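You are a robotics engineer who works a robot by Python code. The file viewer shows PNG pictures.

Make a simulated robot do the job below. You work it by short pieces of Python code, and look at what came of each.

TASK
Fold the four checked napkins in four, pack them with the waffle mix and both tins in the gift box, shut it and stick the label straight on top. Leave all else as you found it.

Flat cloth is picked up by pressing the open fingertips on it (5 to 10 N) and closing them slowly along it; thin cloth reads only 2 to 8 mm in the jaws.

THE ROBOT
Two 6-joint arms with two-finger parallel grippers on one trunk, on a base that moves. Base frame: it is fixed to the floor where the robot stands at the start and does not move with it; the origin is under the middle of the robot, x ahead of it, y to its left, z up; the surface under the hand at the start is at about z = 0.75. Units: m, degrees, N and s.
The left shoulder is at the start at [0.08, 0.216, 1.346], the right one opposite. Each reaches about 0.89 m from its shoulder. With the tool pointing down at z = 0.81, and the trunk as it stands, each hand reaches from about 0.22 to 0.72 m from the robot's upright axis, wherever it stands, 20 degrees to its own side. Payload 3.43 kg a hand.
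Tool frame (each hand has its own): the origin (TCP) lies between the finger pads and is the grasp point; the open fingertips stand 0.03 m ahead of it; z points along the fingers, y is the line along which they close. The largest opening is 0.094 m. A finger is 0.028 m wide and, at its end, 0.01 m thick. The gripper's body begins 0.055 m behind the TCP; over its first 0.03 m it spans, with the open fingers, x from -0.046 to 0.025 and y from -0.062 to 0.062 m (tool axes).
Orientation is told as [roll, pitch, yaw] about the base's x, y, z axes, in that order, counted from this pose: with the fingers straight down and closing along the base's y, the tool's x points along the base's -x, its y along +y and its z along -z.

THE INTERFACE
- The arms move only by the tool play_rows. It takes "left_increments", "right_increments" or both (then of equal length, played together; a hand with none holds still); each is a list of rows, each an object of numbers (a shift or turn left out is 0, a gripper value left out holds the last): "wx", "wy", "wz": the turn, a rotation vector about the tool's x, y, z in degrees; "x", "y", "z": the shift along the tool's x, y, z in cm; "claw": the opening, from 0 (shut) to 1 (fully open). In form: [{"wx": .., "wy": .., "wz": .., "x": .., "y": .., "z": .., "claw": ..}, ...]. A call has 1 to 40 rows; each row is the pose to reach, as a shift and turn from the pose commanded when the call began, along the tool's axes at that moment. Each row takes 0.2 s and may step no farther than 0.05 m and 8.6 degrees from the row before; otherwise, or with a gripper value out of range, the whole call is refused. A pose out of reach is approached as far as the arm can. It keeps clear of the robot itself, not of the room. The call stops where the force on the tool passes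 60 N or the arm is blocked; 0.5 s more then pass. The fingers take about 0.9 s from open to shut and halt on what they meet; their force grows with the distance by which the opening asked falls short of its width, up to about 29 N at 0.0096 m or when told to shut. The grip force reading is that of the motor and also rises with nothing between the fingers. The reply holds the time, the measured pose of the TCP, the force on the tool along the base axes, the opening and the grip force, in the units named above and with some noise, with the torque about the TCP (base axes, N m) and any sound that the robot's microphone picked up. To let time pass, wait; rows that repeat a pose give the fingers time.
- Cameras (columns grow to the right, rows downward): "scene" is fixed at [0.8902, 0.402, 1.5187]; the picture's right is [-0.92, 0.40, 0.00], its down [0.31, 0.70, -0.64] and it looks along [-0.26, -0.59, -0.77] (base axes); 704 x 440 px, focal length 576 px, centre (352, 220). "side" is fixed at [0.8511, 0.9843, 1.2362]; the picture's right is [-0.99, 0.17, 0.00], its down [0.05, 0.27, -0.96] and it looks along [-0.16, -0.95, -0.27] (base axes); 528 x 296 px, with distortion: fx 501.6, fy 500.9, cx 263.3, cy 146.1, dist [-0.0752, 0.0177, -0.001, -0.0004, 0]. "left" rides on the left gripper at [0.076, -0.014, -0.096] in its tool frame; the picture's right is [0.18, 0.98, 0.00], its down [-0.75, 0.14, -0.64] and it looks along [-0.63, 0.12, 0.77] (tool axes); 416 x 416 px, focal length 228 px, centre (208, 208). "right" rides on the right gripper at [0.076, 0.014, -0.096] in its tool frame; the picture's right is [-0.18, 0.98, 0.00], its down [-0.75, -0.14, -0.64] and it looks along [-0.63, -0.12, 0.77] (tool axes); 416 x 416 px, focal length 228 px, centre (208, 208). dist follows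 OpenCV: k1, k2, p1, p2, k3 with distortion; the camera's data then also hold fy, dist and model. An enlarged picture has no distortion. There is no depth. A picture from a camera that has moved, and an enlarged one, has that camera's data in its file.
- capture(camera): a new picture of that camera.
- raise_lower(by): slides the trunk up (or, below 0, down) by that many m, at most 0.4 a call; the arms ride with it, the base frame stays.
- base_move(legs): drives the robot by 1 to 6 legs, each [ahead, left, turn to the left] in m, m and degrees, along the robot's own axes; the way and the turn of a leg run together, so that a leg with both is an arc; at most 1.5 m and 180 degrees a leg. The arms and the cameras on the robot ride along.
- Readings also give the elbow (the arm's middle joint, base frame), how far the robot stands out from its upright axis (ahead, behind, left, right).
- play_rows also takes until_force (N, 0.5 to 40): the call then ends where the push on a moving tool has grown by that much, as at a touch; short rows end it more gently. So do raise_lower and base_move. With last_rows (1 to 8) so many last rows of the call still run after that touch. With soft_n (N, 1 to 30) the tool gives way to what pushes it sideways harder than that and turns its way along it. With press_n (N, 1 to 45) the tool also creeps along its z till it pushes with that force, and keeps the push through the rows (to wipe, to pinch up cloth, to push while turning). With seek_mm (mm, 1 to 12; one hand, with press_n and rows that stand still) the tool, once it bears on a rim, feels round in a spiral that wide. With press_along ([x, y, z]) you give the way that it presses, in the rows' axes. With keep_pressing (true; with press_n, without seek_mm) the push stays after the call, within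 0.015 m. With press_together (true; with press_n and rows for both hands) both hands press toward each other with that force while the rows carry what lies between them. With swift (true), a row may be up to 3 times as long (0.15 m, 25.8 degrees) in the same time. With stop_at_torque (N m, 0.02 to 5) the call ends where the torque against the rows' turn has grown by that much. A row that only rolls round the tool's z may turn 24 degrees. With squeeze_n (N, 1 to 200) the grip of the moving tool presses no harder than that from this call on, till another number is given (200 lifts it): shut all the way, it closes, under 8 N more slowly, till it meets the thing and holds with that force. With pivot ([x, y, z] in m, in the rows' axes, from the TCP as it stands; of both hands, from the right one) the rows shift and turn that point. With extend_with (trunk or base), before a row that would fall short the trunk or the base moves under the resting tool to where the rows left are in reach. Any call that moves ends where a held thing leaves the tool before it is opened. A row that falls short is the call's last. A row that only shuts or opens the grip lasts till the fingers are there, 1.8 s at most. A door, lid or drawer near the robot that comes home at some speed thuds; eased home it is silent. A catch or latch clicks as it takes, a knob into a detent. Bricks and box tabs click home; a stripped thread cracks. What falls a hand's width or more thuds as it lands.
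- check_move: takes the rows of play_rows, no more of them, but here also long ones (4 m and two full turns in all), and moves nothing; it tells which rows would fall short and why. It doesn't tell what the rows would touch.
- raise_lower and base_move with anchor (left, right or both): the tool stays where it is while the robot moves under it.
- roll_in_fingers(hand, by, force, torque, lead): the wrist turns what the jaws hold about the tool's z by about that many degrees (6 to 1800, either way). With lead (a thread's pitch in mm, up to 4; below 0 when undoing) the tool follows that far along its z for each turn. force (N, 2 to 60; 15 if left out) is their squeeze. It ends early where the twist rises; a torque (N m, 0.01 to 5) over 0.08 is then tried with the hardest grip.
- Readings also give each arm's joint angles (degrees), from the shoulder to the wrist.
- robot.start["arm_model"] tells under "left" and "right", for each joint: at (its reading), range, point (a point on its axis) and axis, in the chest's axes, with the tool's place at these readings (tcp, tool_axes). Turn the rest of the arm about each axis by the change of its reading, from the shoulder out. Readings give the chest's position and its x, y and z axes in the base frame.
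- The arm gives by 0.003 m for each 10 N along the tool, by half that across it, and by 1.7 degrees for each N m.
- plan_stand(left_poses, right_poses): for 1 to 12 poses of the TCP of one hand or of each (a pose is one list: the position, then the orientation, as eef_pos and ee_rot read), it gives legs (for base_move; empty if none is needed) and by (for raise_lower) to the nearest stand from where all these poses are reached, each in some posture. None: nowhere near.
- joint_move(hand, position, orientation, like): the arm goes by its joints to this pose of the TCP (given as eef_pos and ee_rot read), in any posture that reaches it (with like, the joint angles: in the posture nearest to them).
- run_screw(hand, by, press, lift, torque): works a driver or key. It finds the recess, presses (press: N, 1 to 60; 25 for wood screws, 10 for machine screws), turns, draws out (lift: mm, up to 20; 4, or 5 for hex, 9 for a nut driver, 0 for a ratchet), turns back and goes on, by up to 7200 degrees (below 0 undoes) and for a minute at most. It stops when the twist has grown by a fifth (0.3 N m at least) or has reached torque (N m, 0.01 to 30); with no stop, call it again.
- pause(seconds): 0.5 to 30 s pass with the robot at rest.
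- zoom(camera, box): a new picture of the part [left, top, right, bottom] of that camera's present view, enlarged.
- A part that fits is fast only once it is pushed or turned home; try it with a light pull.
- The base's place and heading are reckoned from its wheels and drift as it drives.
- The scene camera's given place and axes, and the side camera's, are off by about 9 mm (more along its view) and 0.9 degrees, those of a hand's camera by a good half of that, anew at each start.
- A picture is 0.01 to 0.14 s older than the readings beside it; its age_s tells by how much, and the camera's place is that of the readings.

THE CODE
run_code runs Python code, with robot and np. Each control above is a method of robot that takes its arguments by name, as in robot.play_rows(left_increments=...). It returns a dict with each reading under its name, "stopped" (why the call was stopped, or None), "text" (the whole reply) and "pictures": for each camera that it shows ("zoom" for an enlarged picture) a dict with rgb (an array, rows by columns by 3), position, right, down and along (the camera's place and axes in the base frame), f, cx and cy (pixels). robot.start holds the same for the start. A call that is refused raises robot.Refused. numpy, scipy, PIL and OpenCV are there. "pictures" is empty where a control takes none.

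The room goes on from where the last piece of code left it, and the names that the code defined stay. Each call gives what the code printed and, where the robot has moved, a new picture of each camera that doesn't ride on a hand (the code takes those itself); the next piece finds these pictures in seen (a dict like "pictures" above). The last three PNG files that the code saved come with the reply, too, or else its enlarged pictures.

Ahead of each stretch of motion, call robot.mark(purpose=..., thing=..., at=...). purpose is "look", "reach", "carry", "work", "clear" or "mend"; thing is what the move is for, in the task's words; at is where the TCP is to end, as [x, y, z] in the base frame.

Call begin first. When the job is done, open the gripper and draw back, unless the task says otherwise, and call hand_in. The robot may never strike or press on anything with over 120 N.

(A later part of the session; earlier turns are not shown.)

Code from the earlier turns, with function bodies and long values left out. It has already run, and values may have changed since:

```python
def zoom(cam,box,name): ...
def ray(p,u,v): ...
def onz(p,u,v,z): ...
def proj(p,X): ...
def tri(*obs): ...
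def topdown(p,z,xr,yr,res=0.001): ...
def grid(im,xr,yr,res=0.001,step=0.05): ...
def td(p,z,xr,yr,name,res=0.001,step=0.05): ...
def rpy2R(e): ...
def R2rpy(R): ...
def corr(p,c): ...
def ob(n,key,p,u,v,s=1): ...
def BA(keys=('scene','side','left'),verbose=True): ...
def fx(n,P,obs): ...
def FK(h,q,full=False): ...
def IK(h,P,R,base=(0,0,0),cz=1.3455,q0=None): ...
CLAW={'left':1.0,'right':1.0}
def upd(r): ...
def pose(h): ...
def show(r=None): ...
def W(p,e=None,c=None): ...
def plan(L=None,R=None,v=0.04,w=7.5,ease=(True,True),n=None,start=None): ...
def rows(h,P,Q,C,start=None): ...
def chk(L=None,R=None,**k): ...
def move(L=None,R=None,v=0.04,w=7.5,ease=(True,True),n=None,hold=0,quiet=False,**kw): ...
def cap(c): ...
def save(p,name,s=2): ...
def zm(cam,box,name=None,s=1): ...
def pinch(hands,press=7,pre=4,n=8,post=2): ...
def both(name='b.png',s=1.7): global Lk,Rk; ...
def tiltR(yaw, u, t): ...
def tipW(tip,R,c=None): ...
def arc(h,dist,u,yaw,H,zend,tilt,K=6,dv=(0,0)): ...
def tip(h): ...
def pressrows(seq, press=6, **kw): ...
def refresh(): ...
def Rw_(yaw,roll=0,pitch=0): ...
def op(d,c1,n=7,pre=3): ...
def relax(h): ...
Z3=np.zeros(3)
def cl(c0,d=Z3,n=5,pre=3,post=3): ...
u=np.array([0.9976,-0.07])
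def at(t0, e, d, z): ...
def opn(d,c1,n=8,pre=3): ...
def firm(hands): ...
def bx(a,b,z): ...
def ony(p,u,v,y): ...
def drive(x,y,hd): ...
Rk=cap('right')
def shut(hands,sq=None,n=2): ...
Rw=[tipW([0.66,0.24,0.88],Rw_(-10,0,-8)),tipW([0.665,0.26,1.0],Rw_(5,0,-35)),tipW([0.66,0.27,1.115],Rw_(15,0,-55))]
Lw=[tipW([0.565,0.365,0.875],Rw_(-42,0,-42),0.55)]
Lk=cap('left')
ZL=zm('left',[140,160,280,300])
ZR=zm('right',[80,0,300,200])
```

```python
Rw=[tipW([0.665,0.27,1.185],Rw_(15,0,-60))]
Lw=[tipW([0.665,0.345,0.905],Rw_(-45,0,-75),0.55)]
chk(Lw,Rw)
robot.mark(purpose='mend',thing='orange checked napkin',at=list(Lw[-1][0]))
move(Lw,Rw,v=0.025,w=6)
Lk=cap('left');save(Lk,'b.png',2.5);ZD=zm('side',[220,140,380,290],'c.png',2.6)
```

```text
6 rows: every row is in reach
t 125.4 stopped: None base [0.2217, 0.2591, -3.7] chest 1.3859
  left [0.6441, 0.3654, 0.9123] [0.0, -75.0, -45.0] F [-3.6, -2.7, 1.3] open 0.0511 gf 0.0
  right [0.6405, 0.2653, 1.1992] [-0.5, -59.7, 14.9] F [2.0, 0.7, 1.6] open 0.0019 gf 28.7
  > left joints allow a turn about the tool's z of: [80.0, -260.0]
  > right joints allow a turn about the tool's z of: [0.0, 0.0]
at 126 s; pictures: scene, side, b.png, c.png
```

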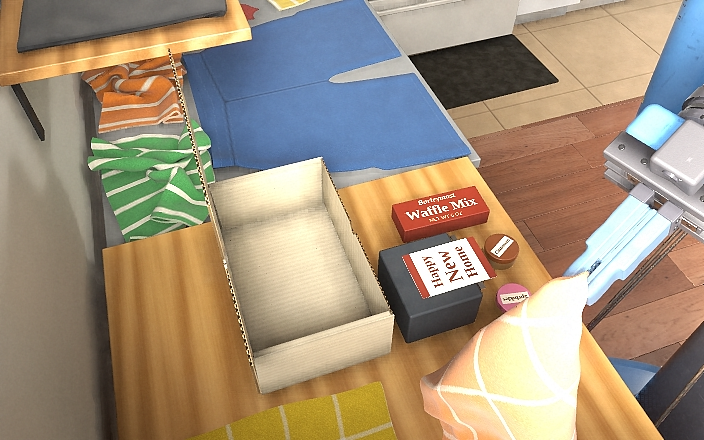

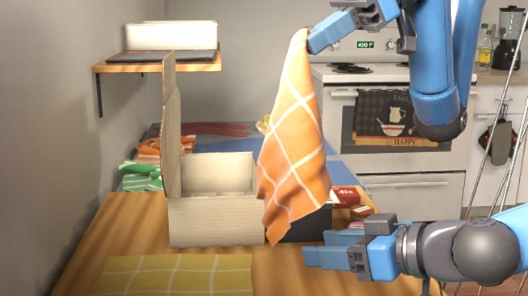

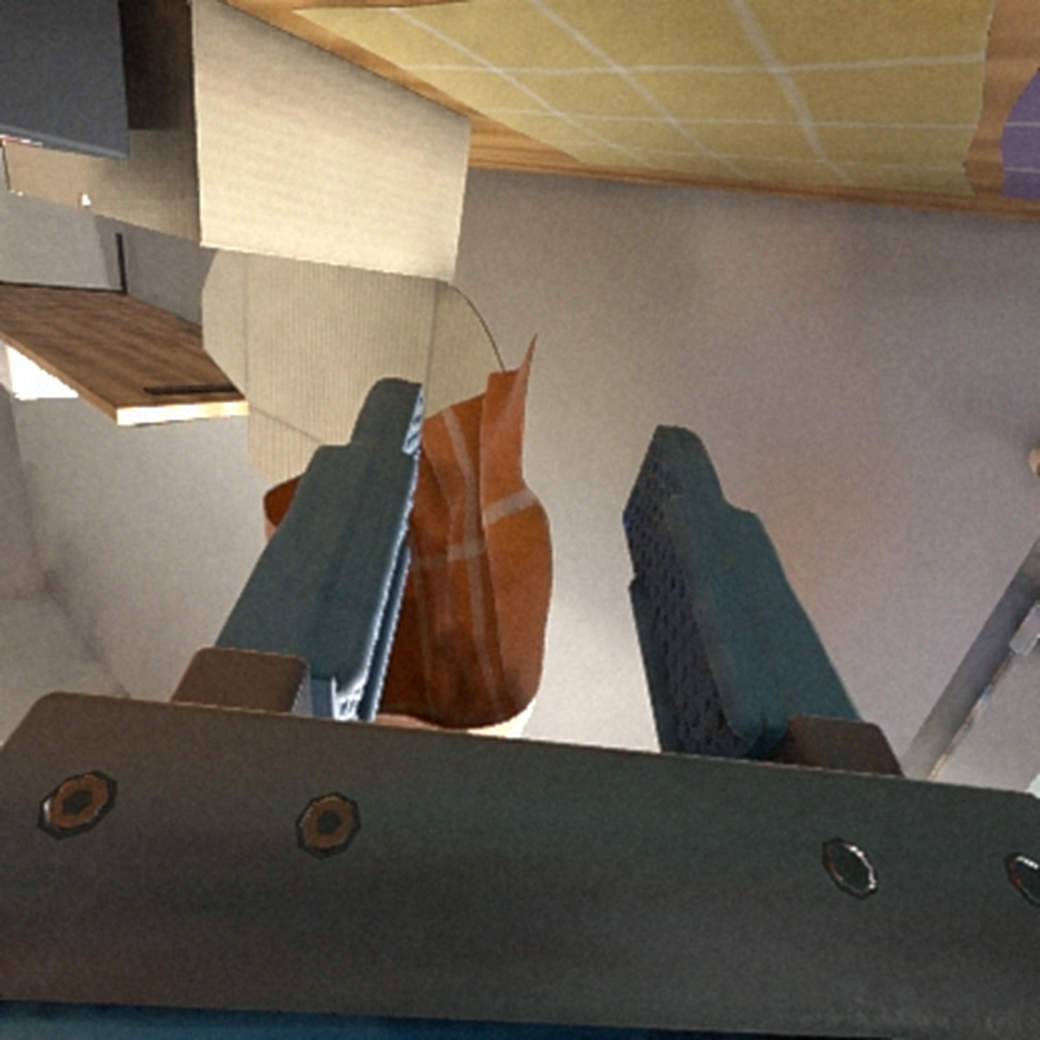

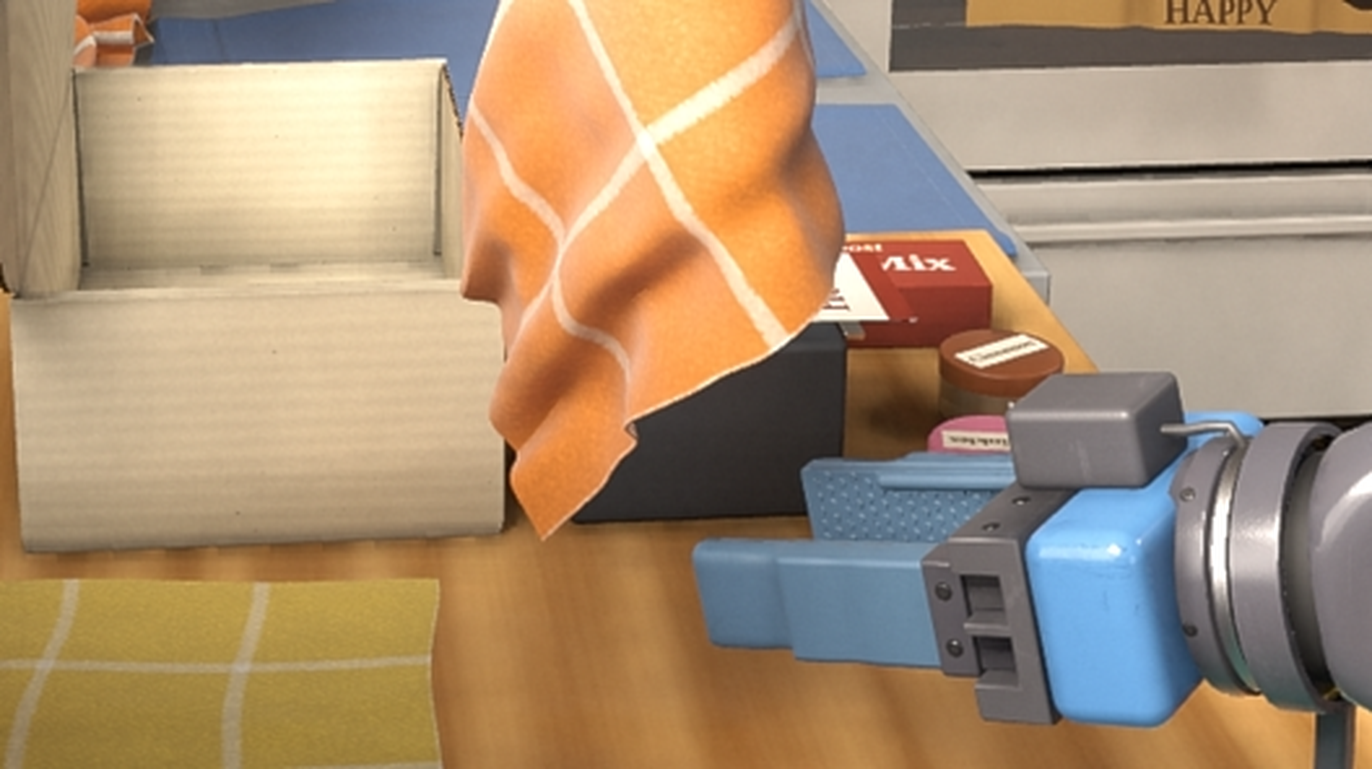

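```python
LLID=Lk
c3,res=tri((Lk,536/2.5,335/2.5),(ZD,544/2.6,541/2.6));print(c3,res)
RL=Rw_(-40,0,-75);t=c3+RL[:,2]*0.018+[0,0,0.008]
Lw=[tipW(t,RL,0.55)]
chk(Lw,None,v=0.02)
move(Lw,None,v=0.02,quiet=True)
shut(['left'])
save(cap('left'),'b.png',2);ZD=zm('side',[220,140,380,290],'c.png',2)
```

```text
[0.7158 0.2965 0.8865] [0.0002, 0.0002]
6 rows: every row is in reach
shut [('left', 0.006, 27.1)] 129.6
at 130 s; pictures: scene, side, b.png, c.png
```

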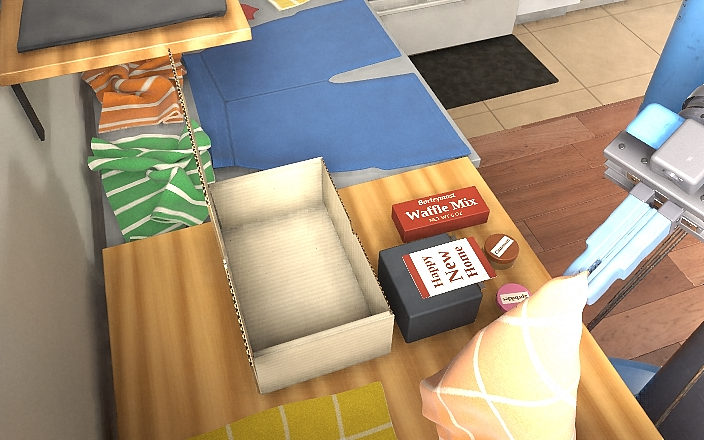

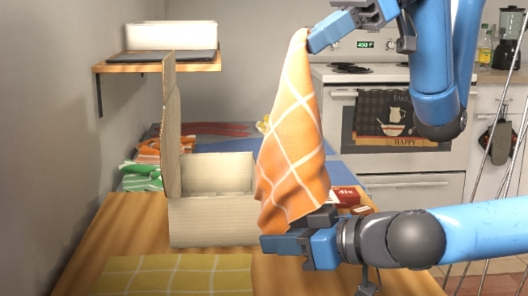

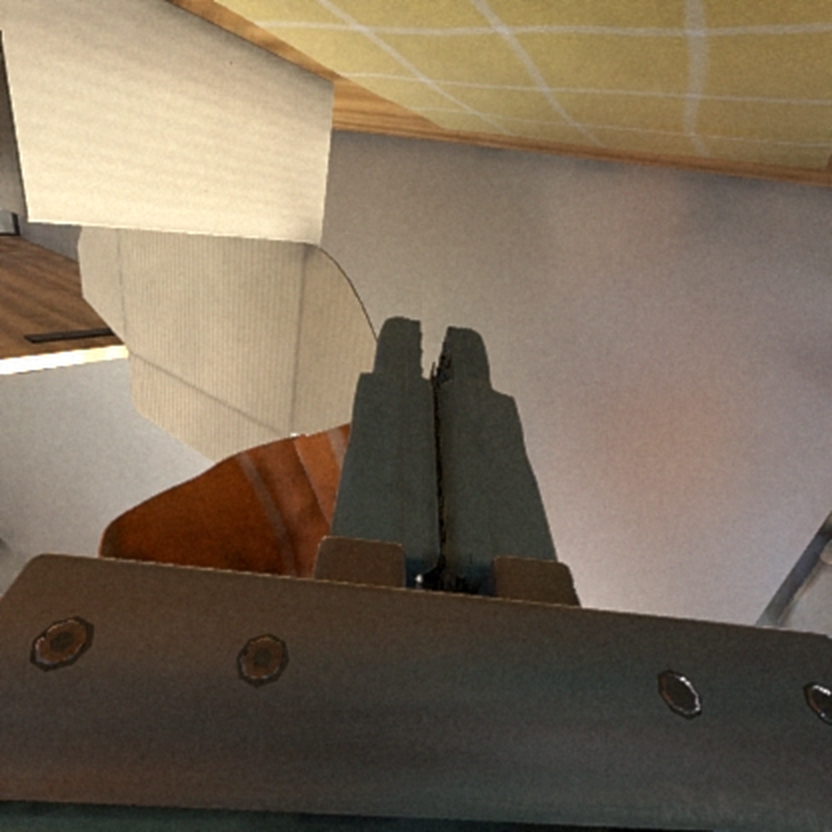

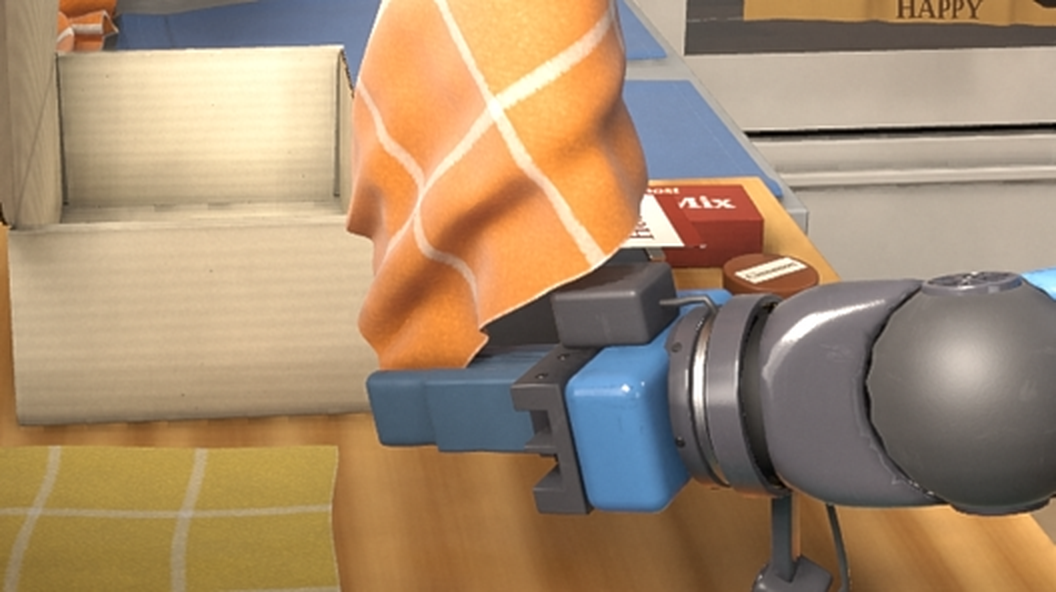

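```python
Lw=[tipW([0.715,0.40,0.935],Rw_(-50,0,-55)),tipW([0.70,0.478,1.0],tiltR(-85,u,-35))]
Rw=[tipW([0.675,0.20,1.12],Rw_(30,0,-45)),tipW([0.68,0.16,1.0],tiltR(75,u,-35))]
chk(Lw,Rw)
robot.mark(purpose='mend',thing='orange checked napkin',at=list(Lw[-1][0]))
move(Lw,Rw,v=0.03)
both();zm('side',[220,110,420,296],'c.png',2.4)
```

```text
13 rows: right hand would fall short: row 1, 2, 3, 4, 5 (row 1: joint 3 at its end (1 is at the shoulder); short by 0.016 m and 3.0 degrees; another posture of the arm reaches the last pose; with extend_with the robot looks for a place from which the rows are in reach)
t 132.1 stopped: None base [0.2217, 0.2591, -3.7] chest 1.3859
  left [0.706, 0.3189, 0.9032] [-0.1, -72.8, -41.0] F [-2.4, -4.8, 0.4] open 0.006 gf 26.9
  right [0.6407, 0.2653, 1.1998] [-0.5, -59.7, 14.9] F [1.7, 0.8, 1.3] open 0.0019 gf 28.8
  > right hand out of reach, approached as far as the arm can: row 1 (row 1: joint 3 at its end (1 is at the shoulder); short by 0.012 m and 2.0 degrees)
  > left joints allow a turn about the tool's z of: [90.0, -240.0]
  > right joints allow a turn about the tool's z of: [160.0, -180.0]
at 133 s; pictures: scene, side, b.png, c.png
```

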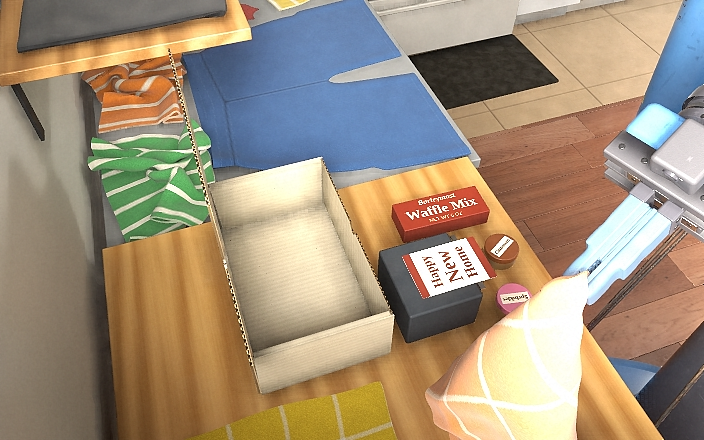

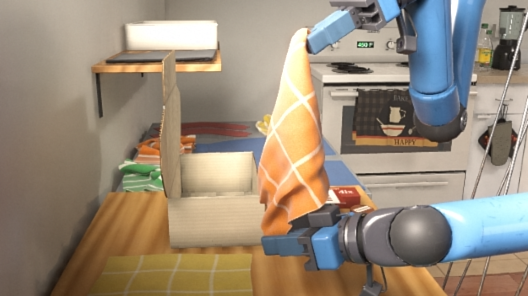

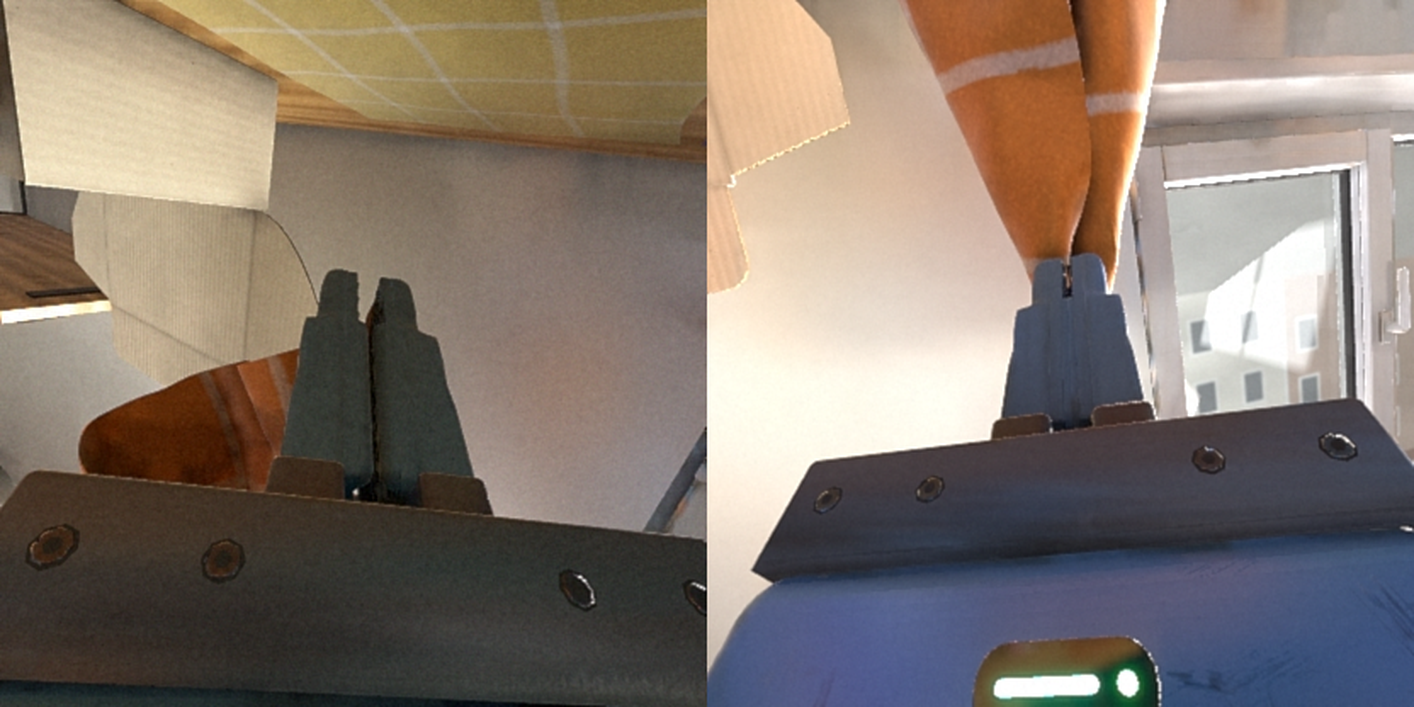

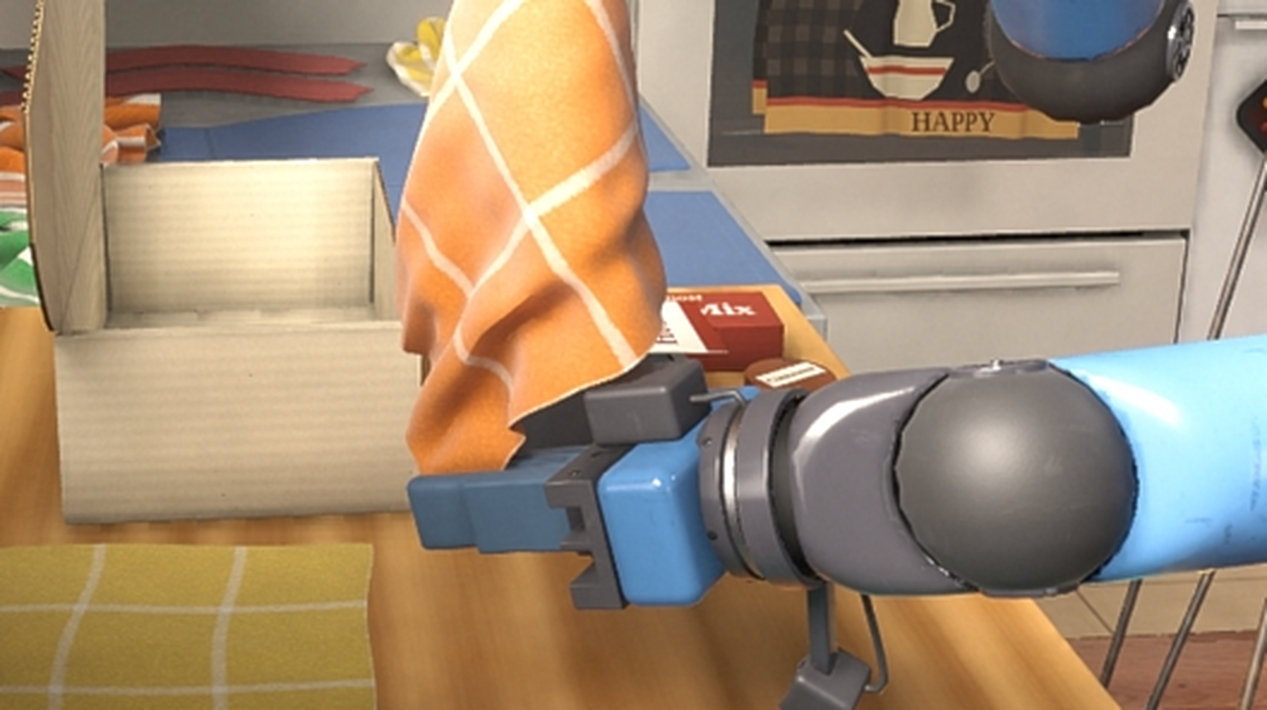

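```python
_move=move
def move(L=None,R=None,v=0.04,w=7.5,ease=(True,True),n=None,force=False,**kw):
    if not force:
        pl=plan(L,R,v,w,ease,n);t=robot.check_move(**{h+'_increments':rows(h,*pl[h])[:40] for h in pl})['text']
        if 'every row is in reach' not in t: raise RuntimeError('NOT MOVED: '+t)
    return _move(L,R,v,w,ease,n,**kw)
Lw=[tipW([0.72,0.40,0.92],Rw_(-50,0,-58)),tipW([0.71,0.478,1.0],tiltR(-85,u,-35))]
Rw=[tipW([0.71,0.24,1.10],Rw_(20,0,-50)),tipW([0.69,0.16,1.0],tiltR(75,u,-35))]
move(Lw,Rw,v=0.03)
both();zm('side',[200,110,400,296],'c.png',2.4)
```

```text
t 135.9 stopped: None base [0.2217, 0.2591, -3.7] chest 1.3859
  left [0.6929, 0.4792, 1.025] [34.9, -5.2, -86.4] F [-2.5, -2.3, -1.4] open 0.006 gf 26.5
  right [0.6734, 0.161, 1.0247] [-34.8, -6.3, 77.1] F [0.9, 1.0, 1.5] open 0.0019 gf 28.7
  > left joints allow a turn about the tool's z of: [80.0, -260.0]
  > right joints allow a turn about the tool's z of: [220.0, -110.0]
at 137 s; pictures: scene, side, b.png, c.png
```

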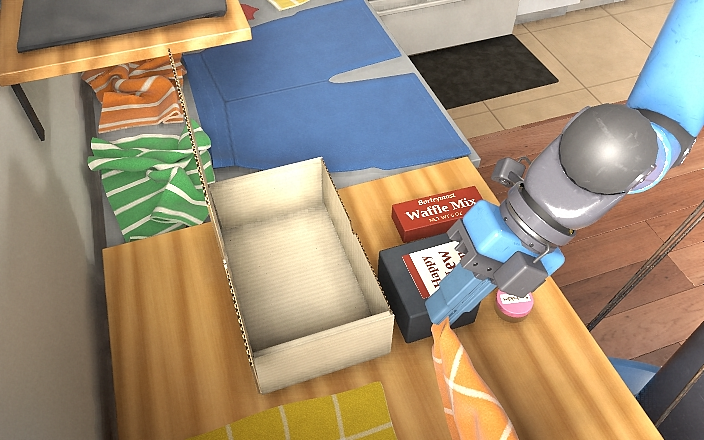

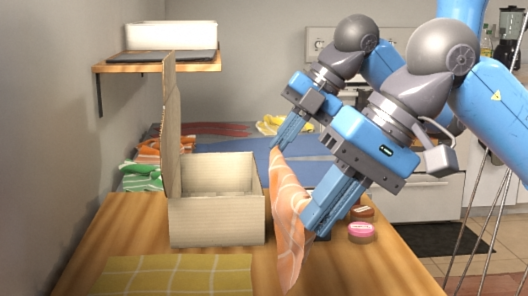

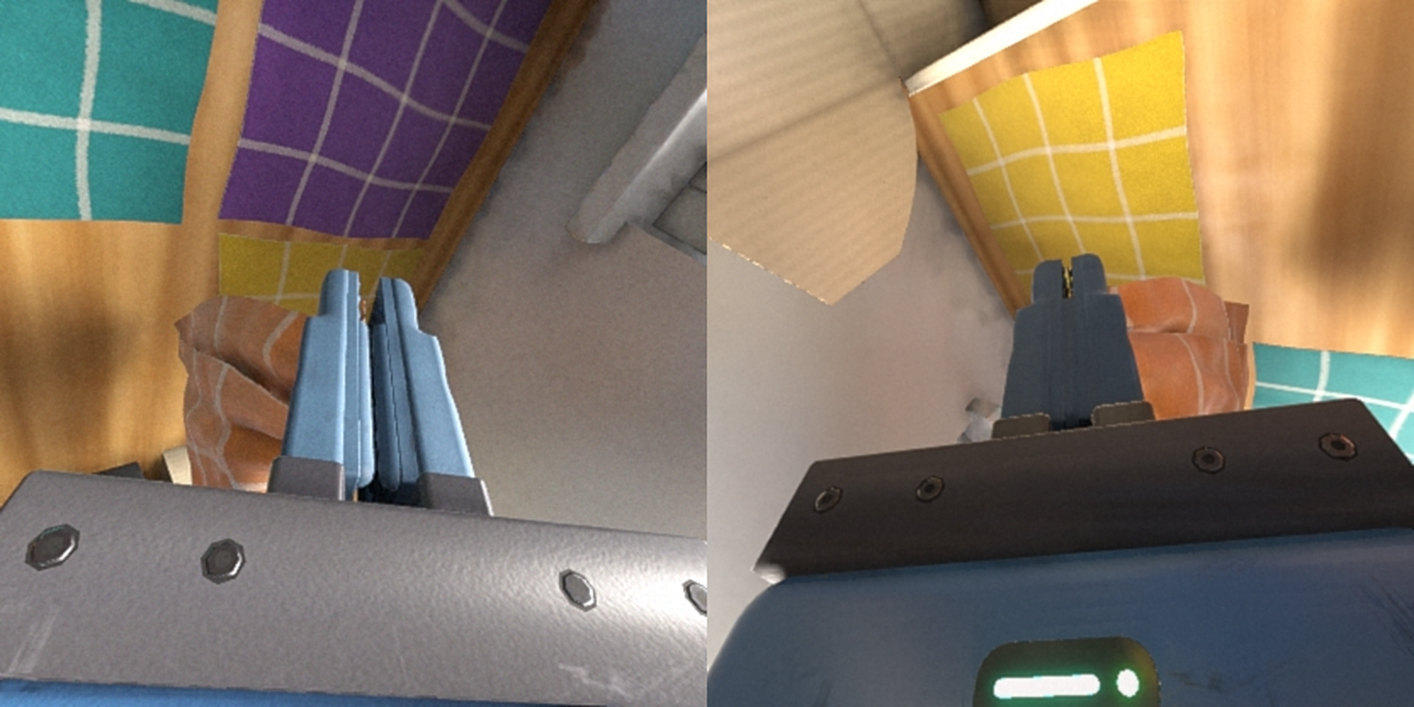

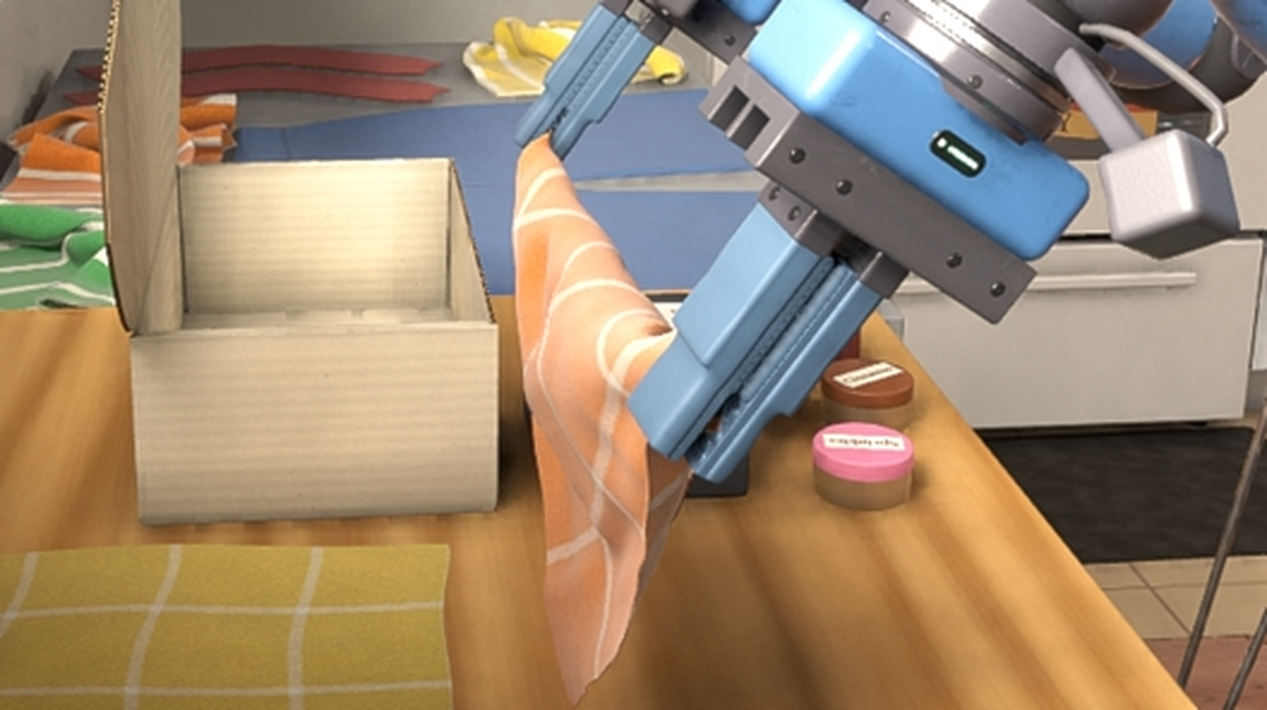

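```python
Lw=[tipW([0.675,0.480,0.955],tiltR(-87,u,-28)),tipW([0.60,0.486,0.885],tiltR(-90,u,-15)),tipW([0.515,0.492,0.80],tiltR(-94,u,0))]
Rw=[tipW([0.655,0.160,0.955],tiltR(78,u,-28)),tipW([0.58,0.165,0.885],tiltR(82,u,-15)),tipW([0.495,0.171,0.795],tiltR(86,u,0))]
robot.mark(purpose='mend',thing='orange checked napkin',at=list(Rw[-1][0]))
move(Lw,Rw,v=0.028)
both();zm('scene',[400,300,640,440],'a.png',1.5)
```

```text
t 139.4 stopped: None base [0.2217, 0.2591, -3.7] chest 1.3859
  left [0.5143, 0.4926, 0.8307] [-0.1, -0.1, -94.4] F [-1.1, -0.3, -1.8] open 0.0058 gf 27.0
  right [0.4957, 0.1707, 0.8249] [0.1, -0.3, 86.3] F [0.9, -1.0, 1.1] open 0.0019 gf 28.9
  > left joints allow a turn about the tool's z of: [70.0, -270.0]
  > right joints allow a turn about the tool's z of: [220.0, -120.0]
at 140 s; pictures: scene, side, b.png, a.png
```

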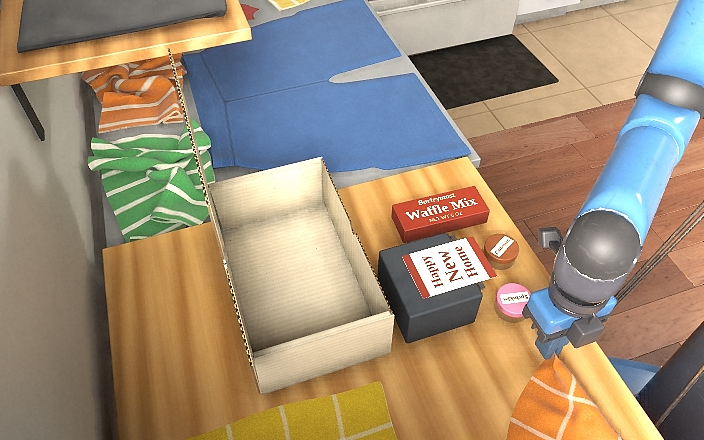

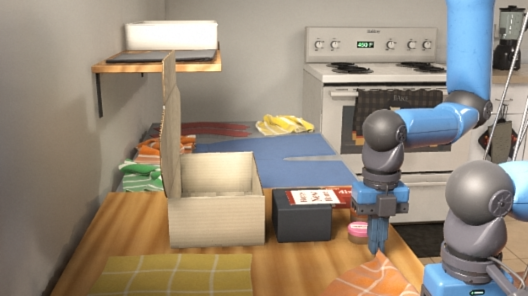

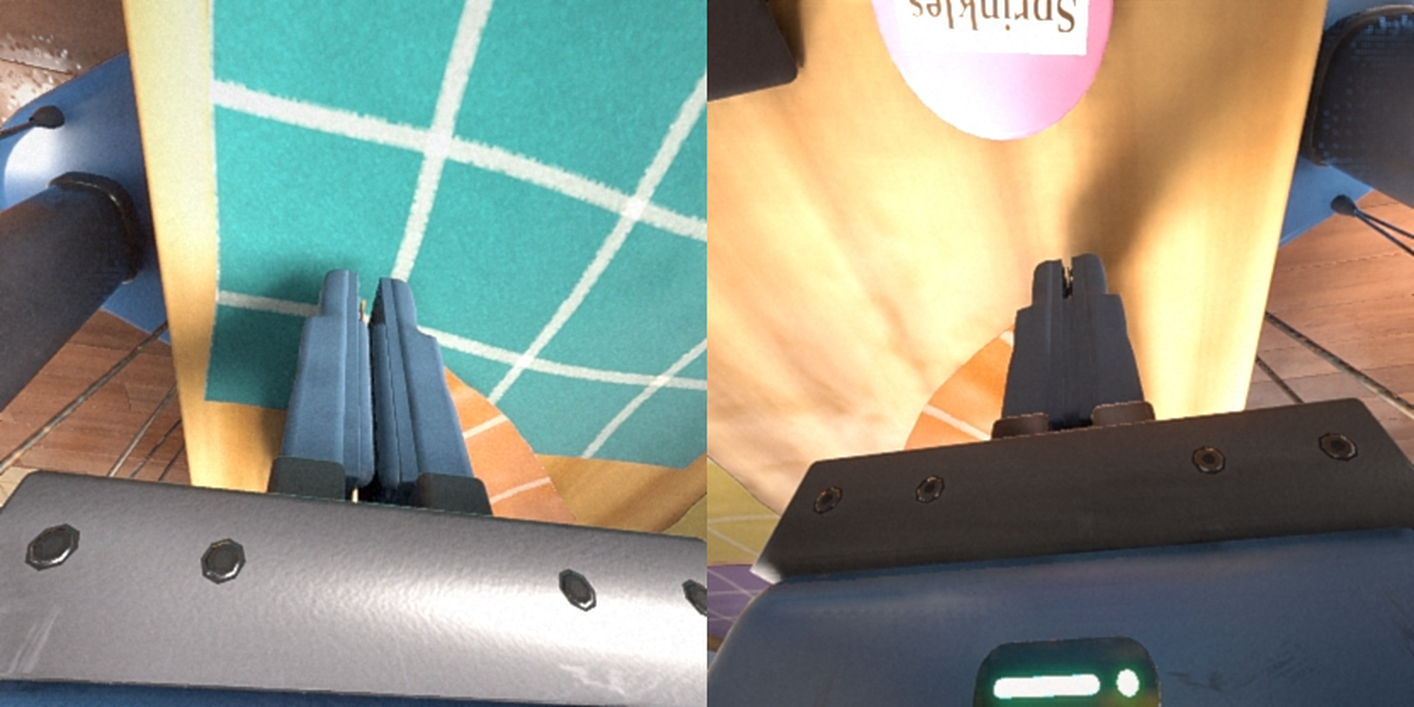

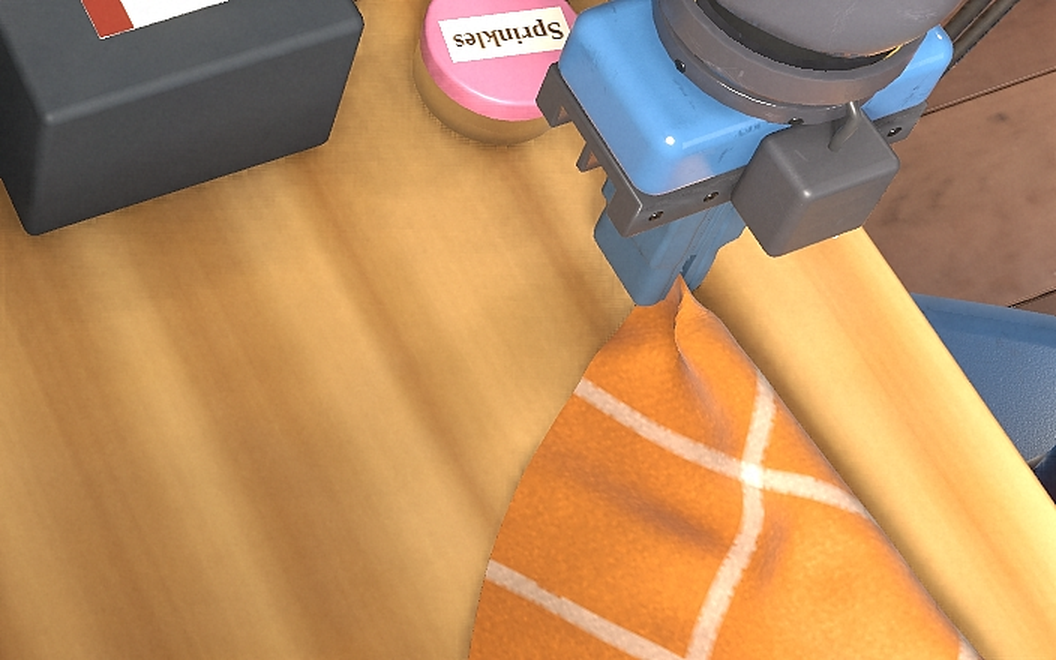

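```python
robot.mark(purpose='mend',thing='orange checked napkin',at=[0.63,0.31,0.88])
move(None,[tipW([0.496,0.166,0.80],Rw_(86),0.3),tipW([0.505,0.17,0.835],Rw_(78),0.38),tipW([0.625,0.30,0.86],Rw_(20),0.38)],v=[0.003,0.02,0.04],squeeze_n=200)
Rk=cap('right');save(Rk,'b.png',2)
td(Rk,0.783,(0.52,0.74),(0.18,0.46),'c.png',0.0003,0.02)
```

```text
t 142.9 stopped: None base [0.2217, 0.2591, -3.7] chest 1.3859
  left [0.5143, 0.4927, 0.8303] [-0.1, -0.1, -94.4] F [-1.4, -0.5, -1.8] open 0.0058 gf 26.5
  right [0.6246, 0.3001, 0.8897] [-0.3, 0.0, 19.8] F [-0.2, 0.3, 0.0] open 0.036 gf 0.1
  > right joints allow a turn about the tool's z of: [150.0, -190.0]
at 143 s; pictures: scene, side, b.png, c.png
```

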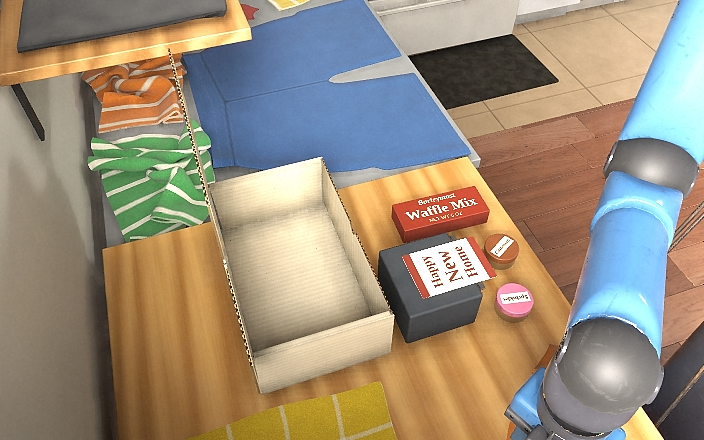

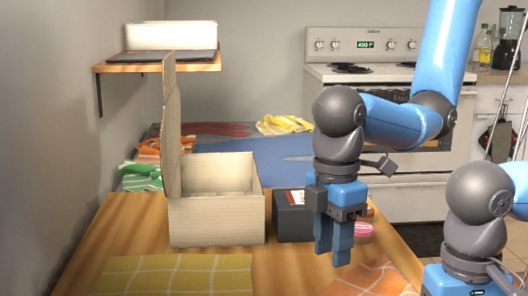

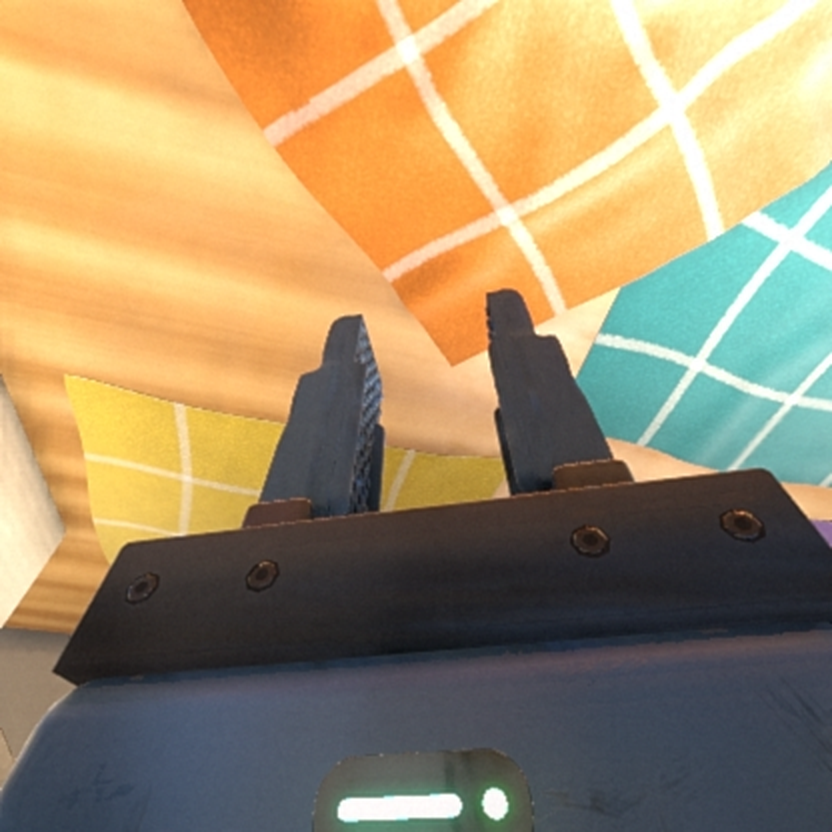

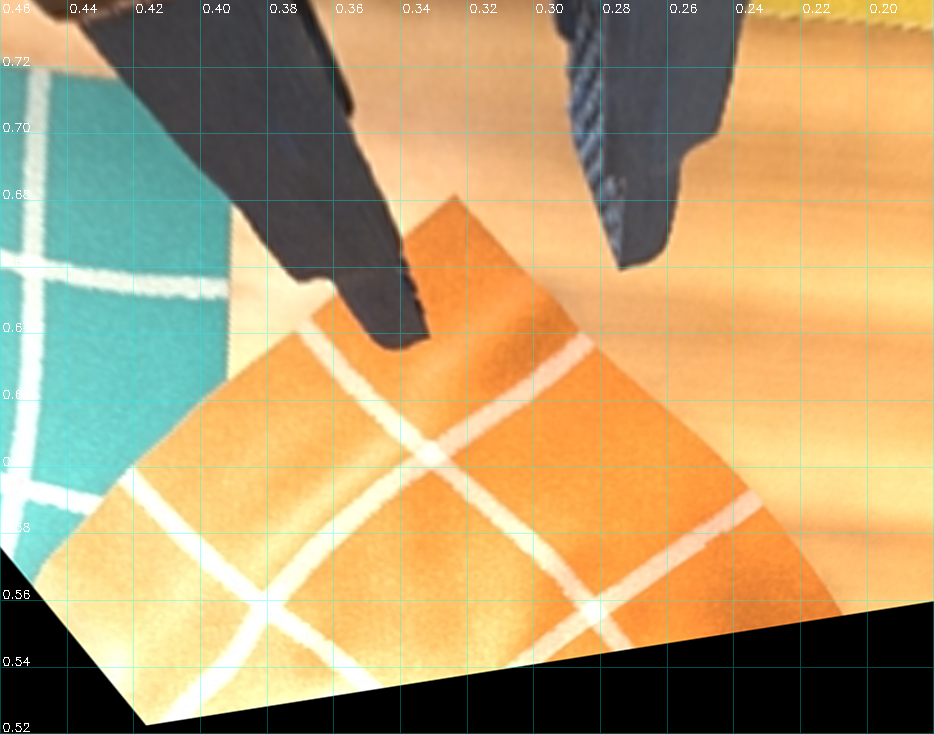

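```python
c0=0.34
move(None,[tipW([0.648,0.320,0.81],Rw_(3),c0),tipW([0.651,0.3225,0.785],Rw_(2),c0)],v=[0.03,0.015],quiet=True)
def pinch(hands,press=8,n=4,pre=3):
    seq={}
    for h in hands:
        c=CLAW[h];seq[h]=[(Z3,c)]*pre+[(np.array([0,0,-2e-4*(i+1)]),c+(0.13-c)*t) for i,t in enumerate(np.linspace(0,1,n+1)[1:])]+[(np.array([0,0,-2e-4*(n+1)]),0.0)]*3
    pressrows(seq,press=press);firm(hands)
    for h in hands: relax(h)
pinch(['right'])
save(zm('right',[120,70,320,270]),'b.png',2)
```

```text
t 153.4 stopped: None base [0.2217, 0.2591, -3.7] chest 1.3859
  left [0.5141, 0.4926, 0.8304] [-0.1, -0.1, -94.4] F [-1.4, -0.5, -1.9] open 0.0058 gf 26.1
  right [0.6525, 0.3237, 0.8113] [0.3, 0.1, 2.0] F [0.0, 1.6, 7.2] open 0.0019 gf 28.9
  > right joints allow a turn about the tool's z of: [130.0, -200.0]
at 153 s; pictures: scene, side, b.png
```

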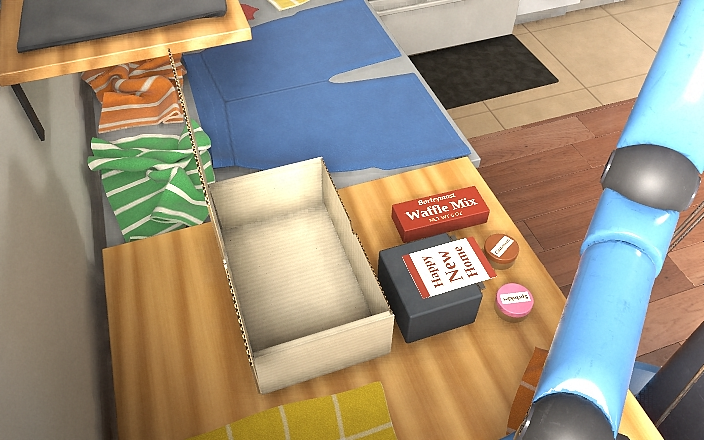

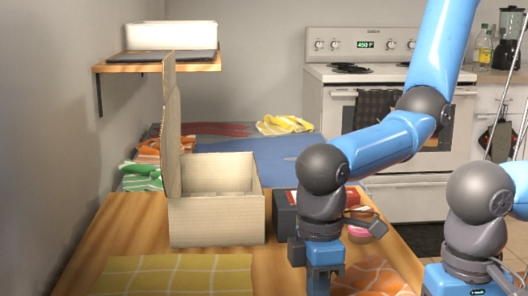

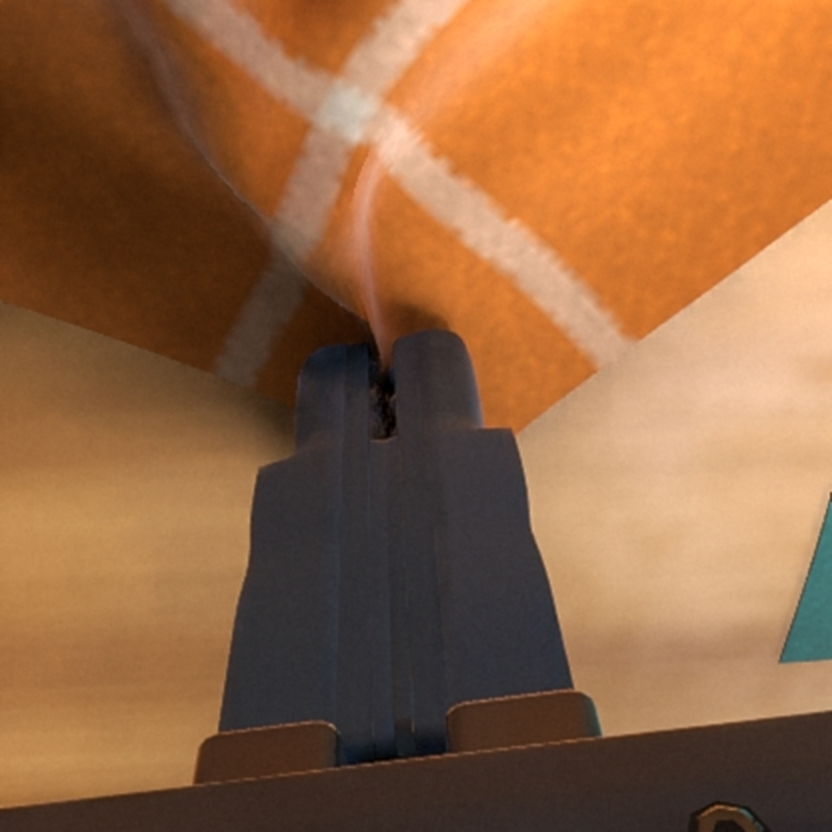

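```python
Lw=[tipW([0.55,0.47,0.86],tiltR(-94,u,-5)),tipW([0.64,0.41,0.97],tiltR(-94,u,-25)),tipW([0.70,0.378,1.055],tiltR(-94,u,-40))]
Rw=[tipW([0.665,0.285,0.86],tiltR(-10,u,-5)),tipW([0.675,0.20,0.97],tiltR(-30,u,-25)),tipW([0.686,0.160,1.05],tiltR(-40,u,-40))]
robot.mark(purpose='mend',thing='orange checked napkin',at=list(Rw[-1][0]))
move(Lw,Rw,v=0.03)
both();zm('side',[200,90,400,296],'c.png',2.4);zm('scene',[380,240,640,440],'a.png',1.5)
```

```text
t 156.4 stopped: None base [0.2217, 0.2591, -3.7] chest 1.3859
  left [0.682, 0.3789, 1.0777] [39.9, 0.3, -93.7] F [-3.3, -2.4, 0.2] open 0.0055 gf 25.7
  right [0.6656, 0.1607, 1.0728] [26.1, -31.7, -47.2] F [2.5, 0.7, 0.3] open 0.0019 gf 28.7
  > left joints allow a turn about the tool's z of: [90.0, -250.0]
  > right joints allow a turn about the tool's z of: [110.0, -230.0]
at 158 s; pictures: scene, side, b.png, c.png, a.png
```

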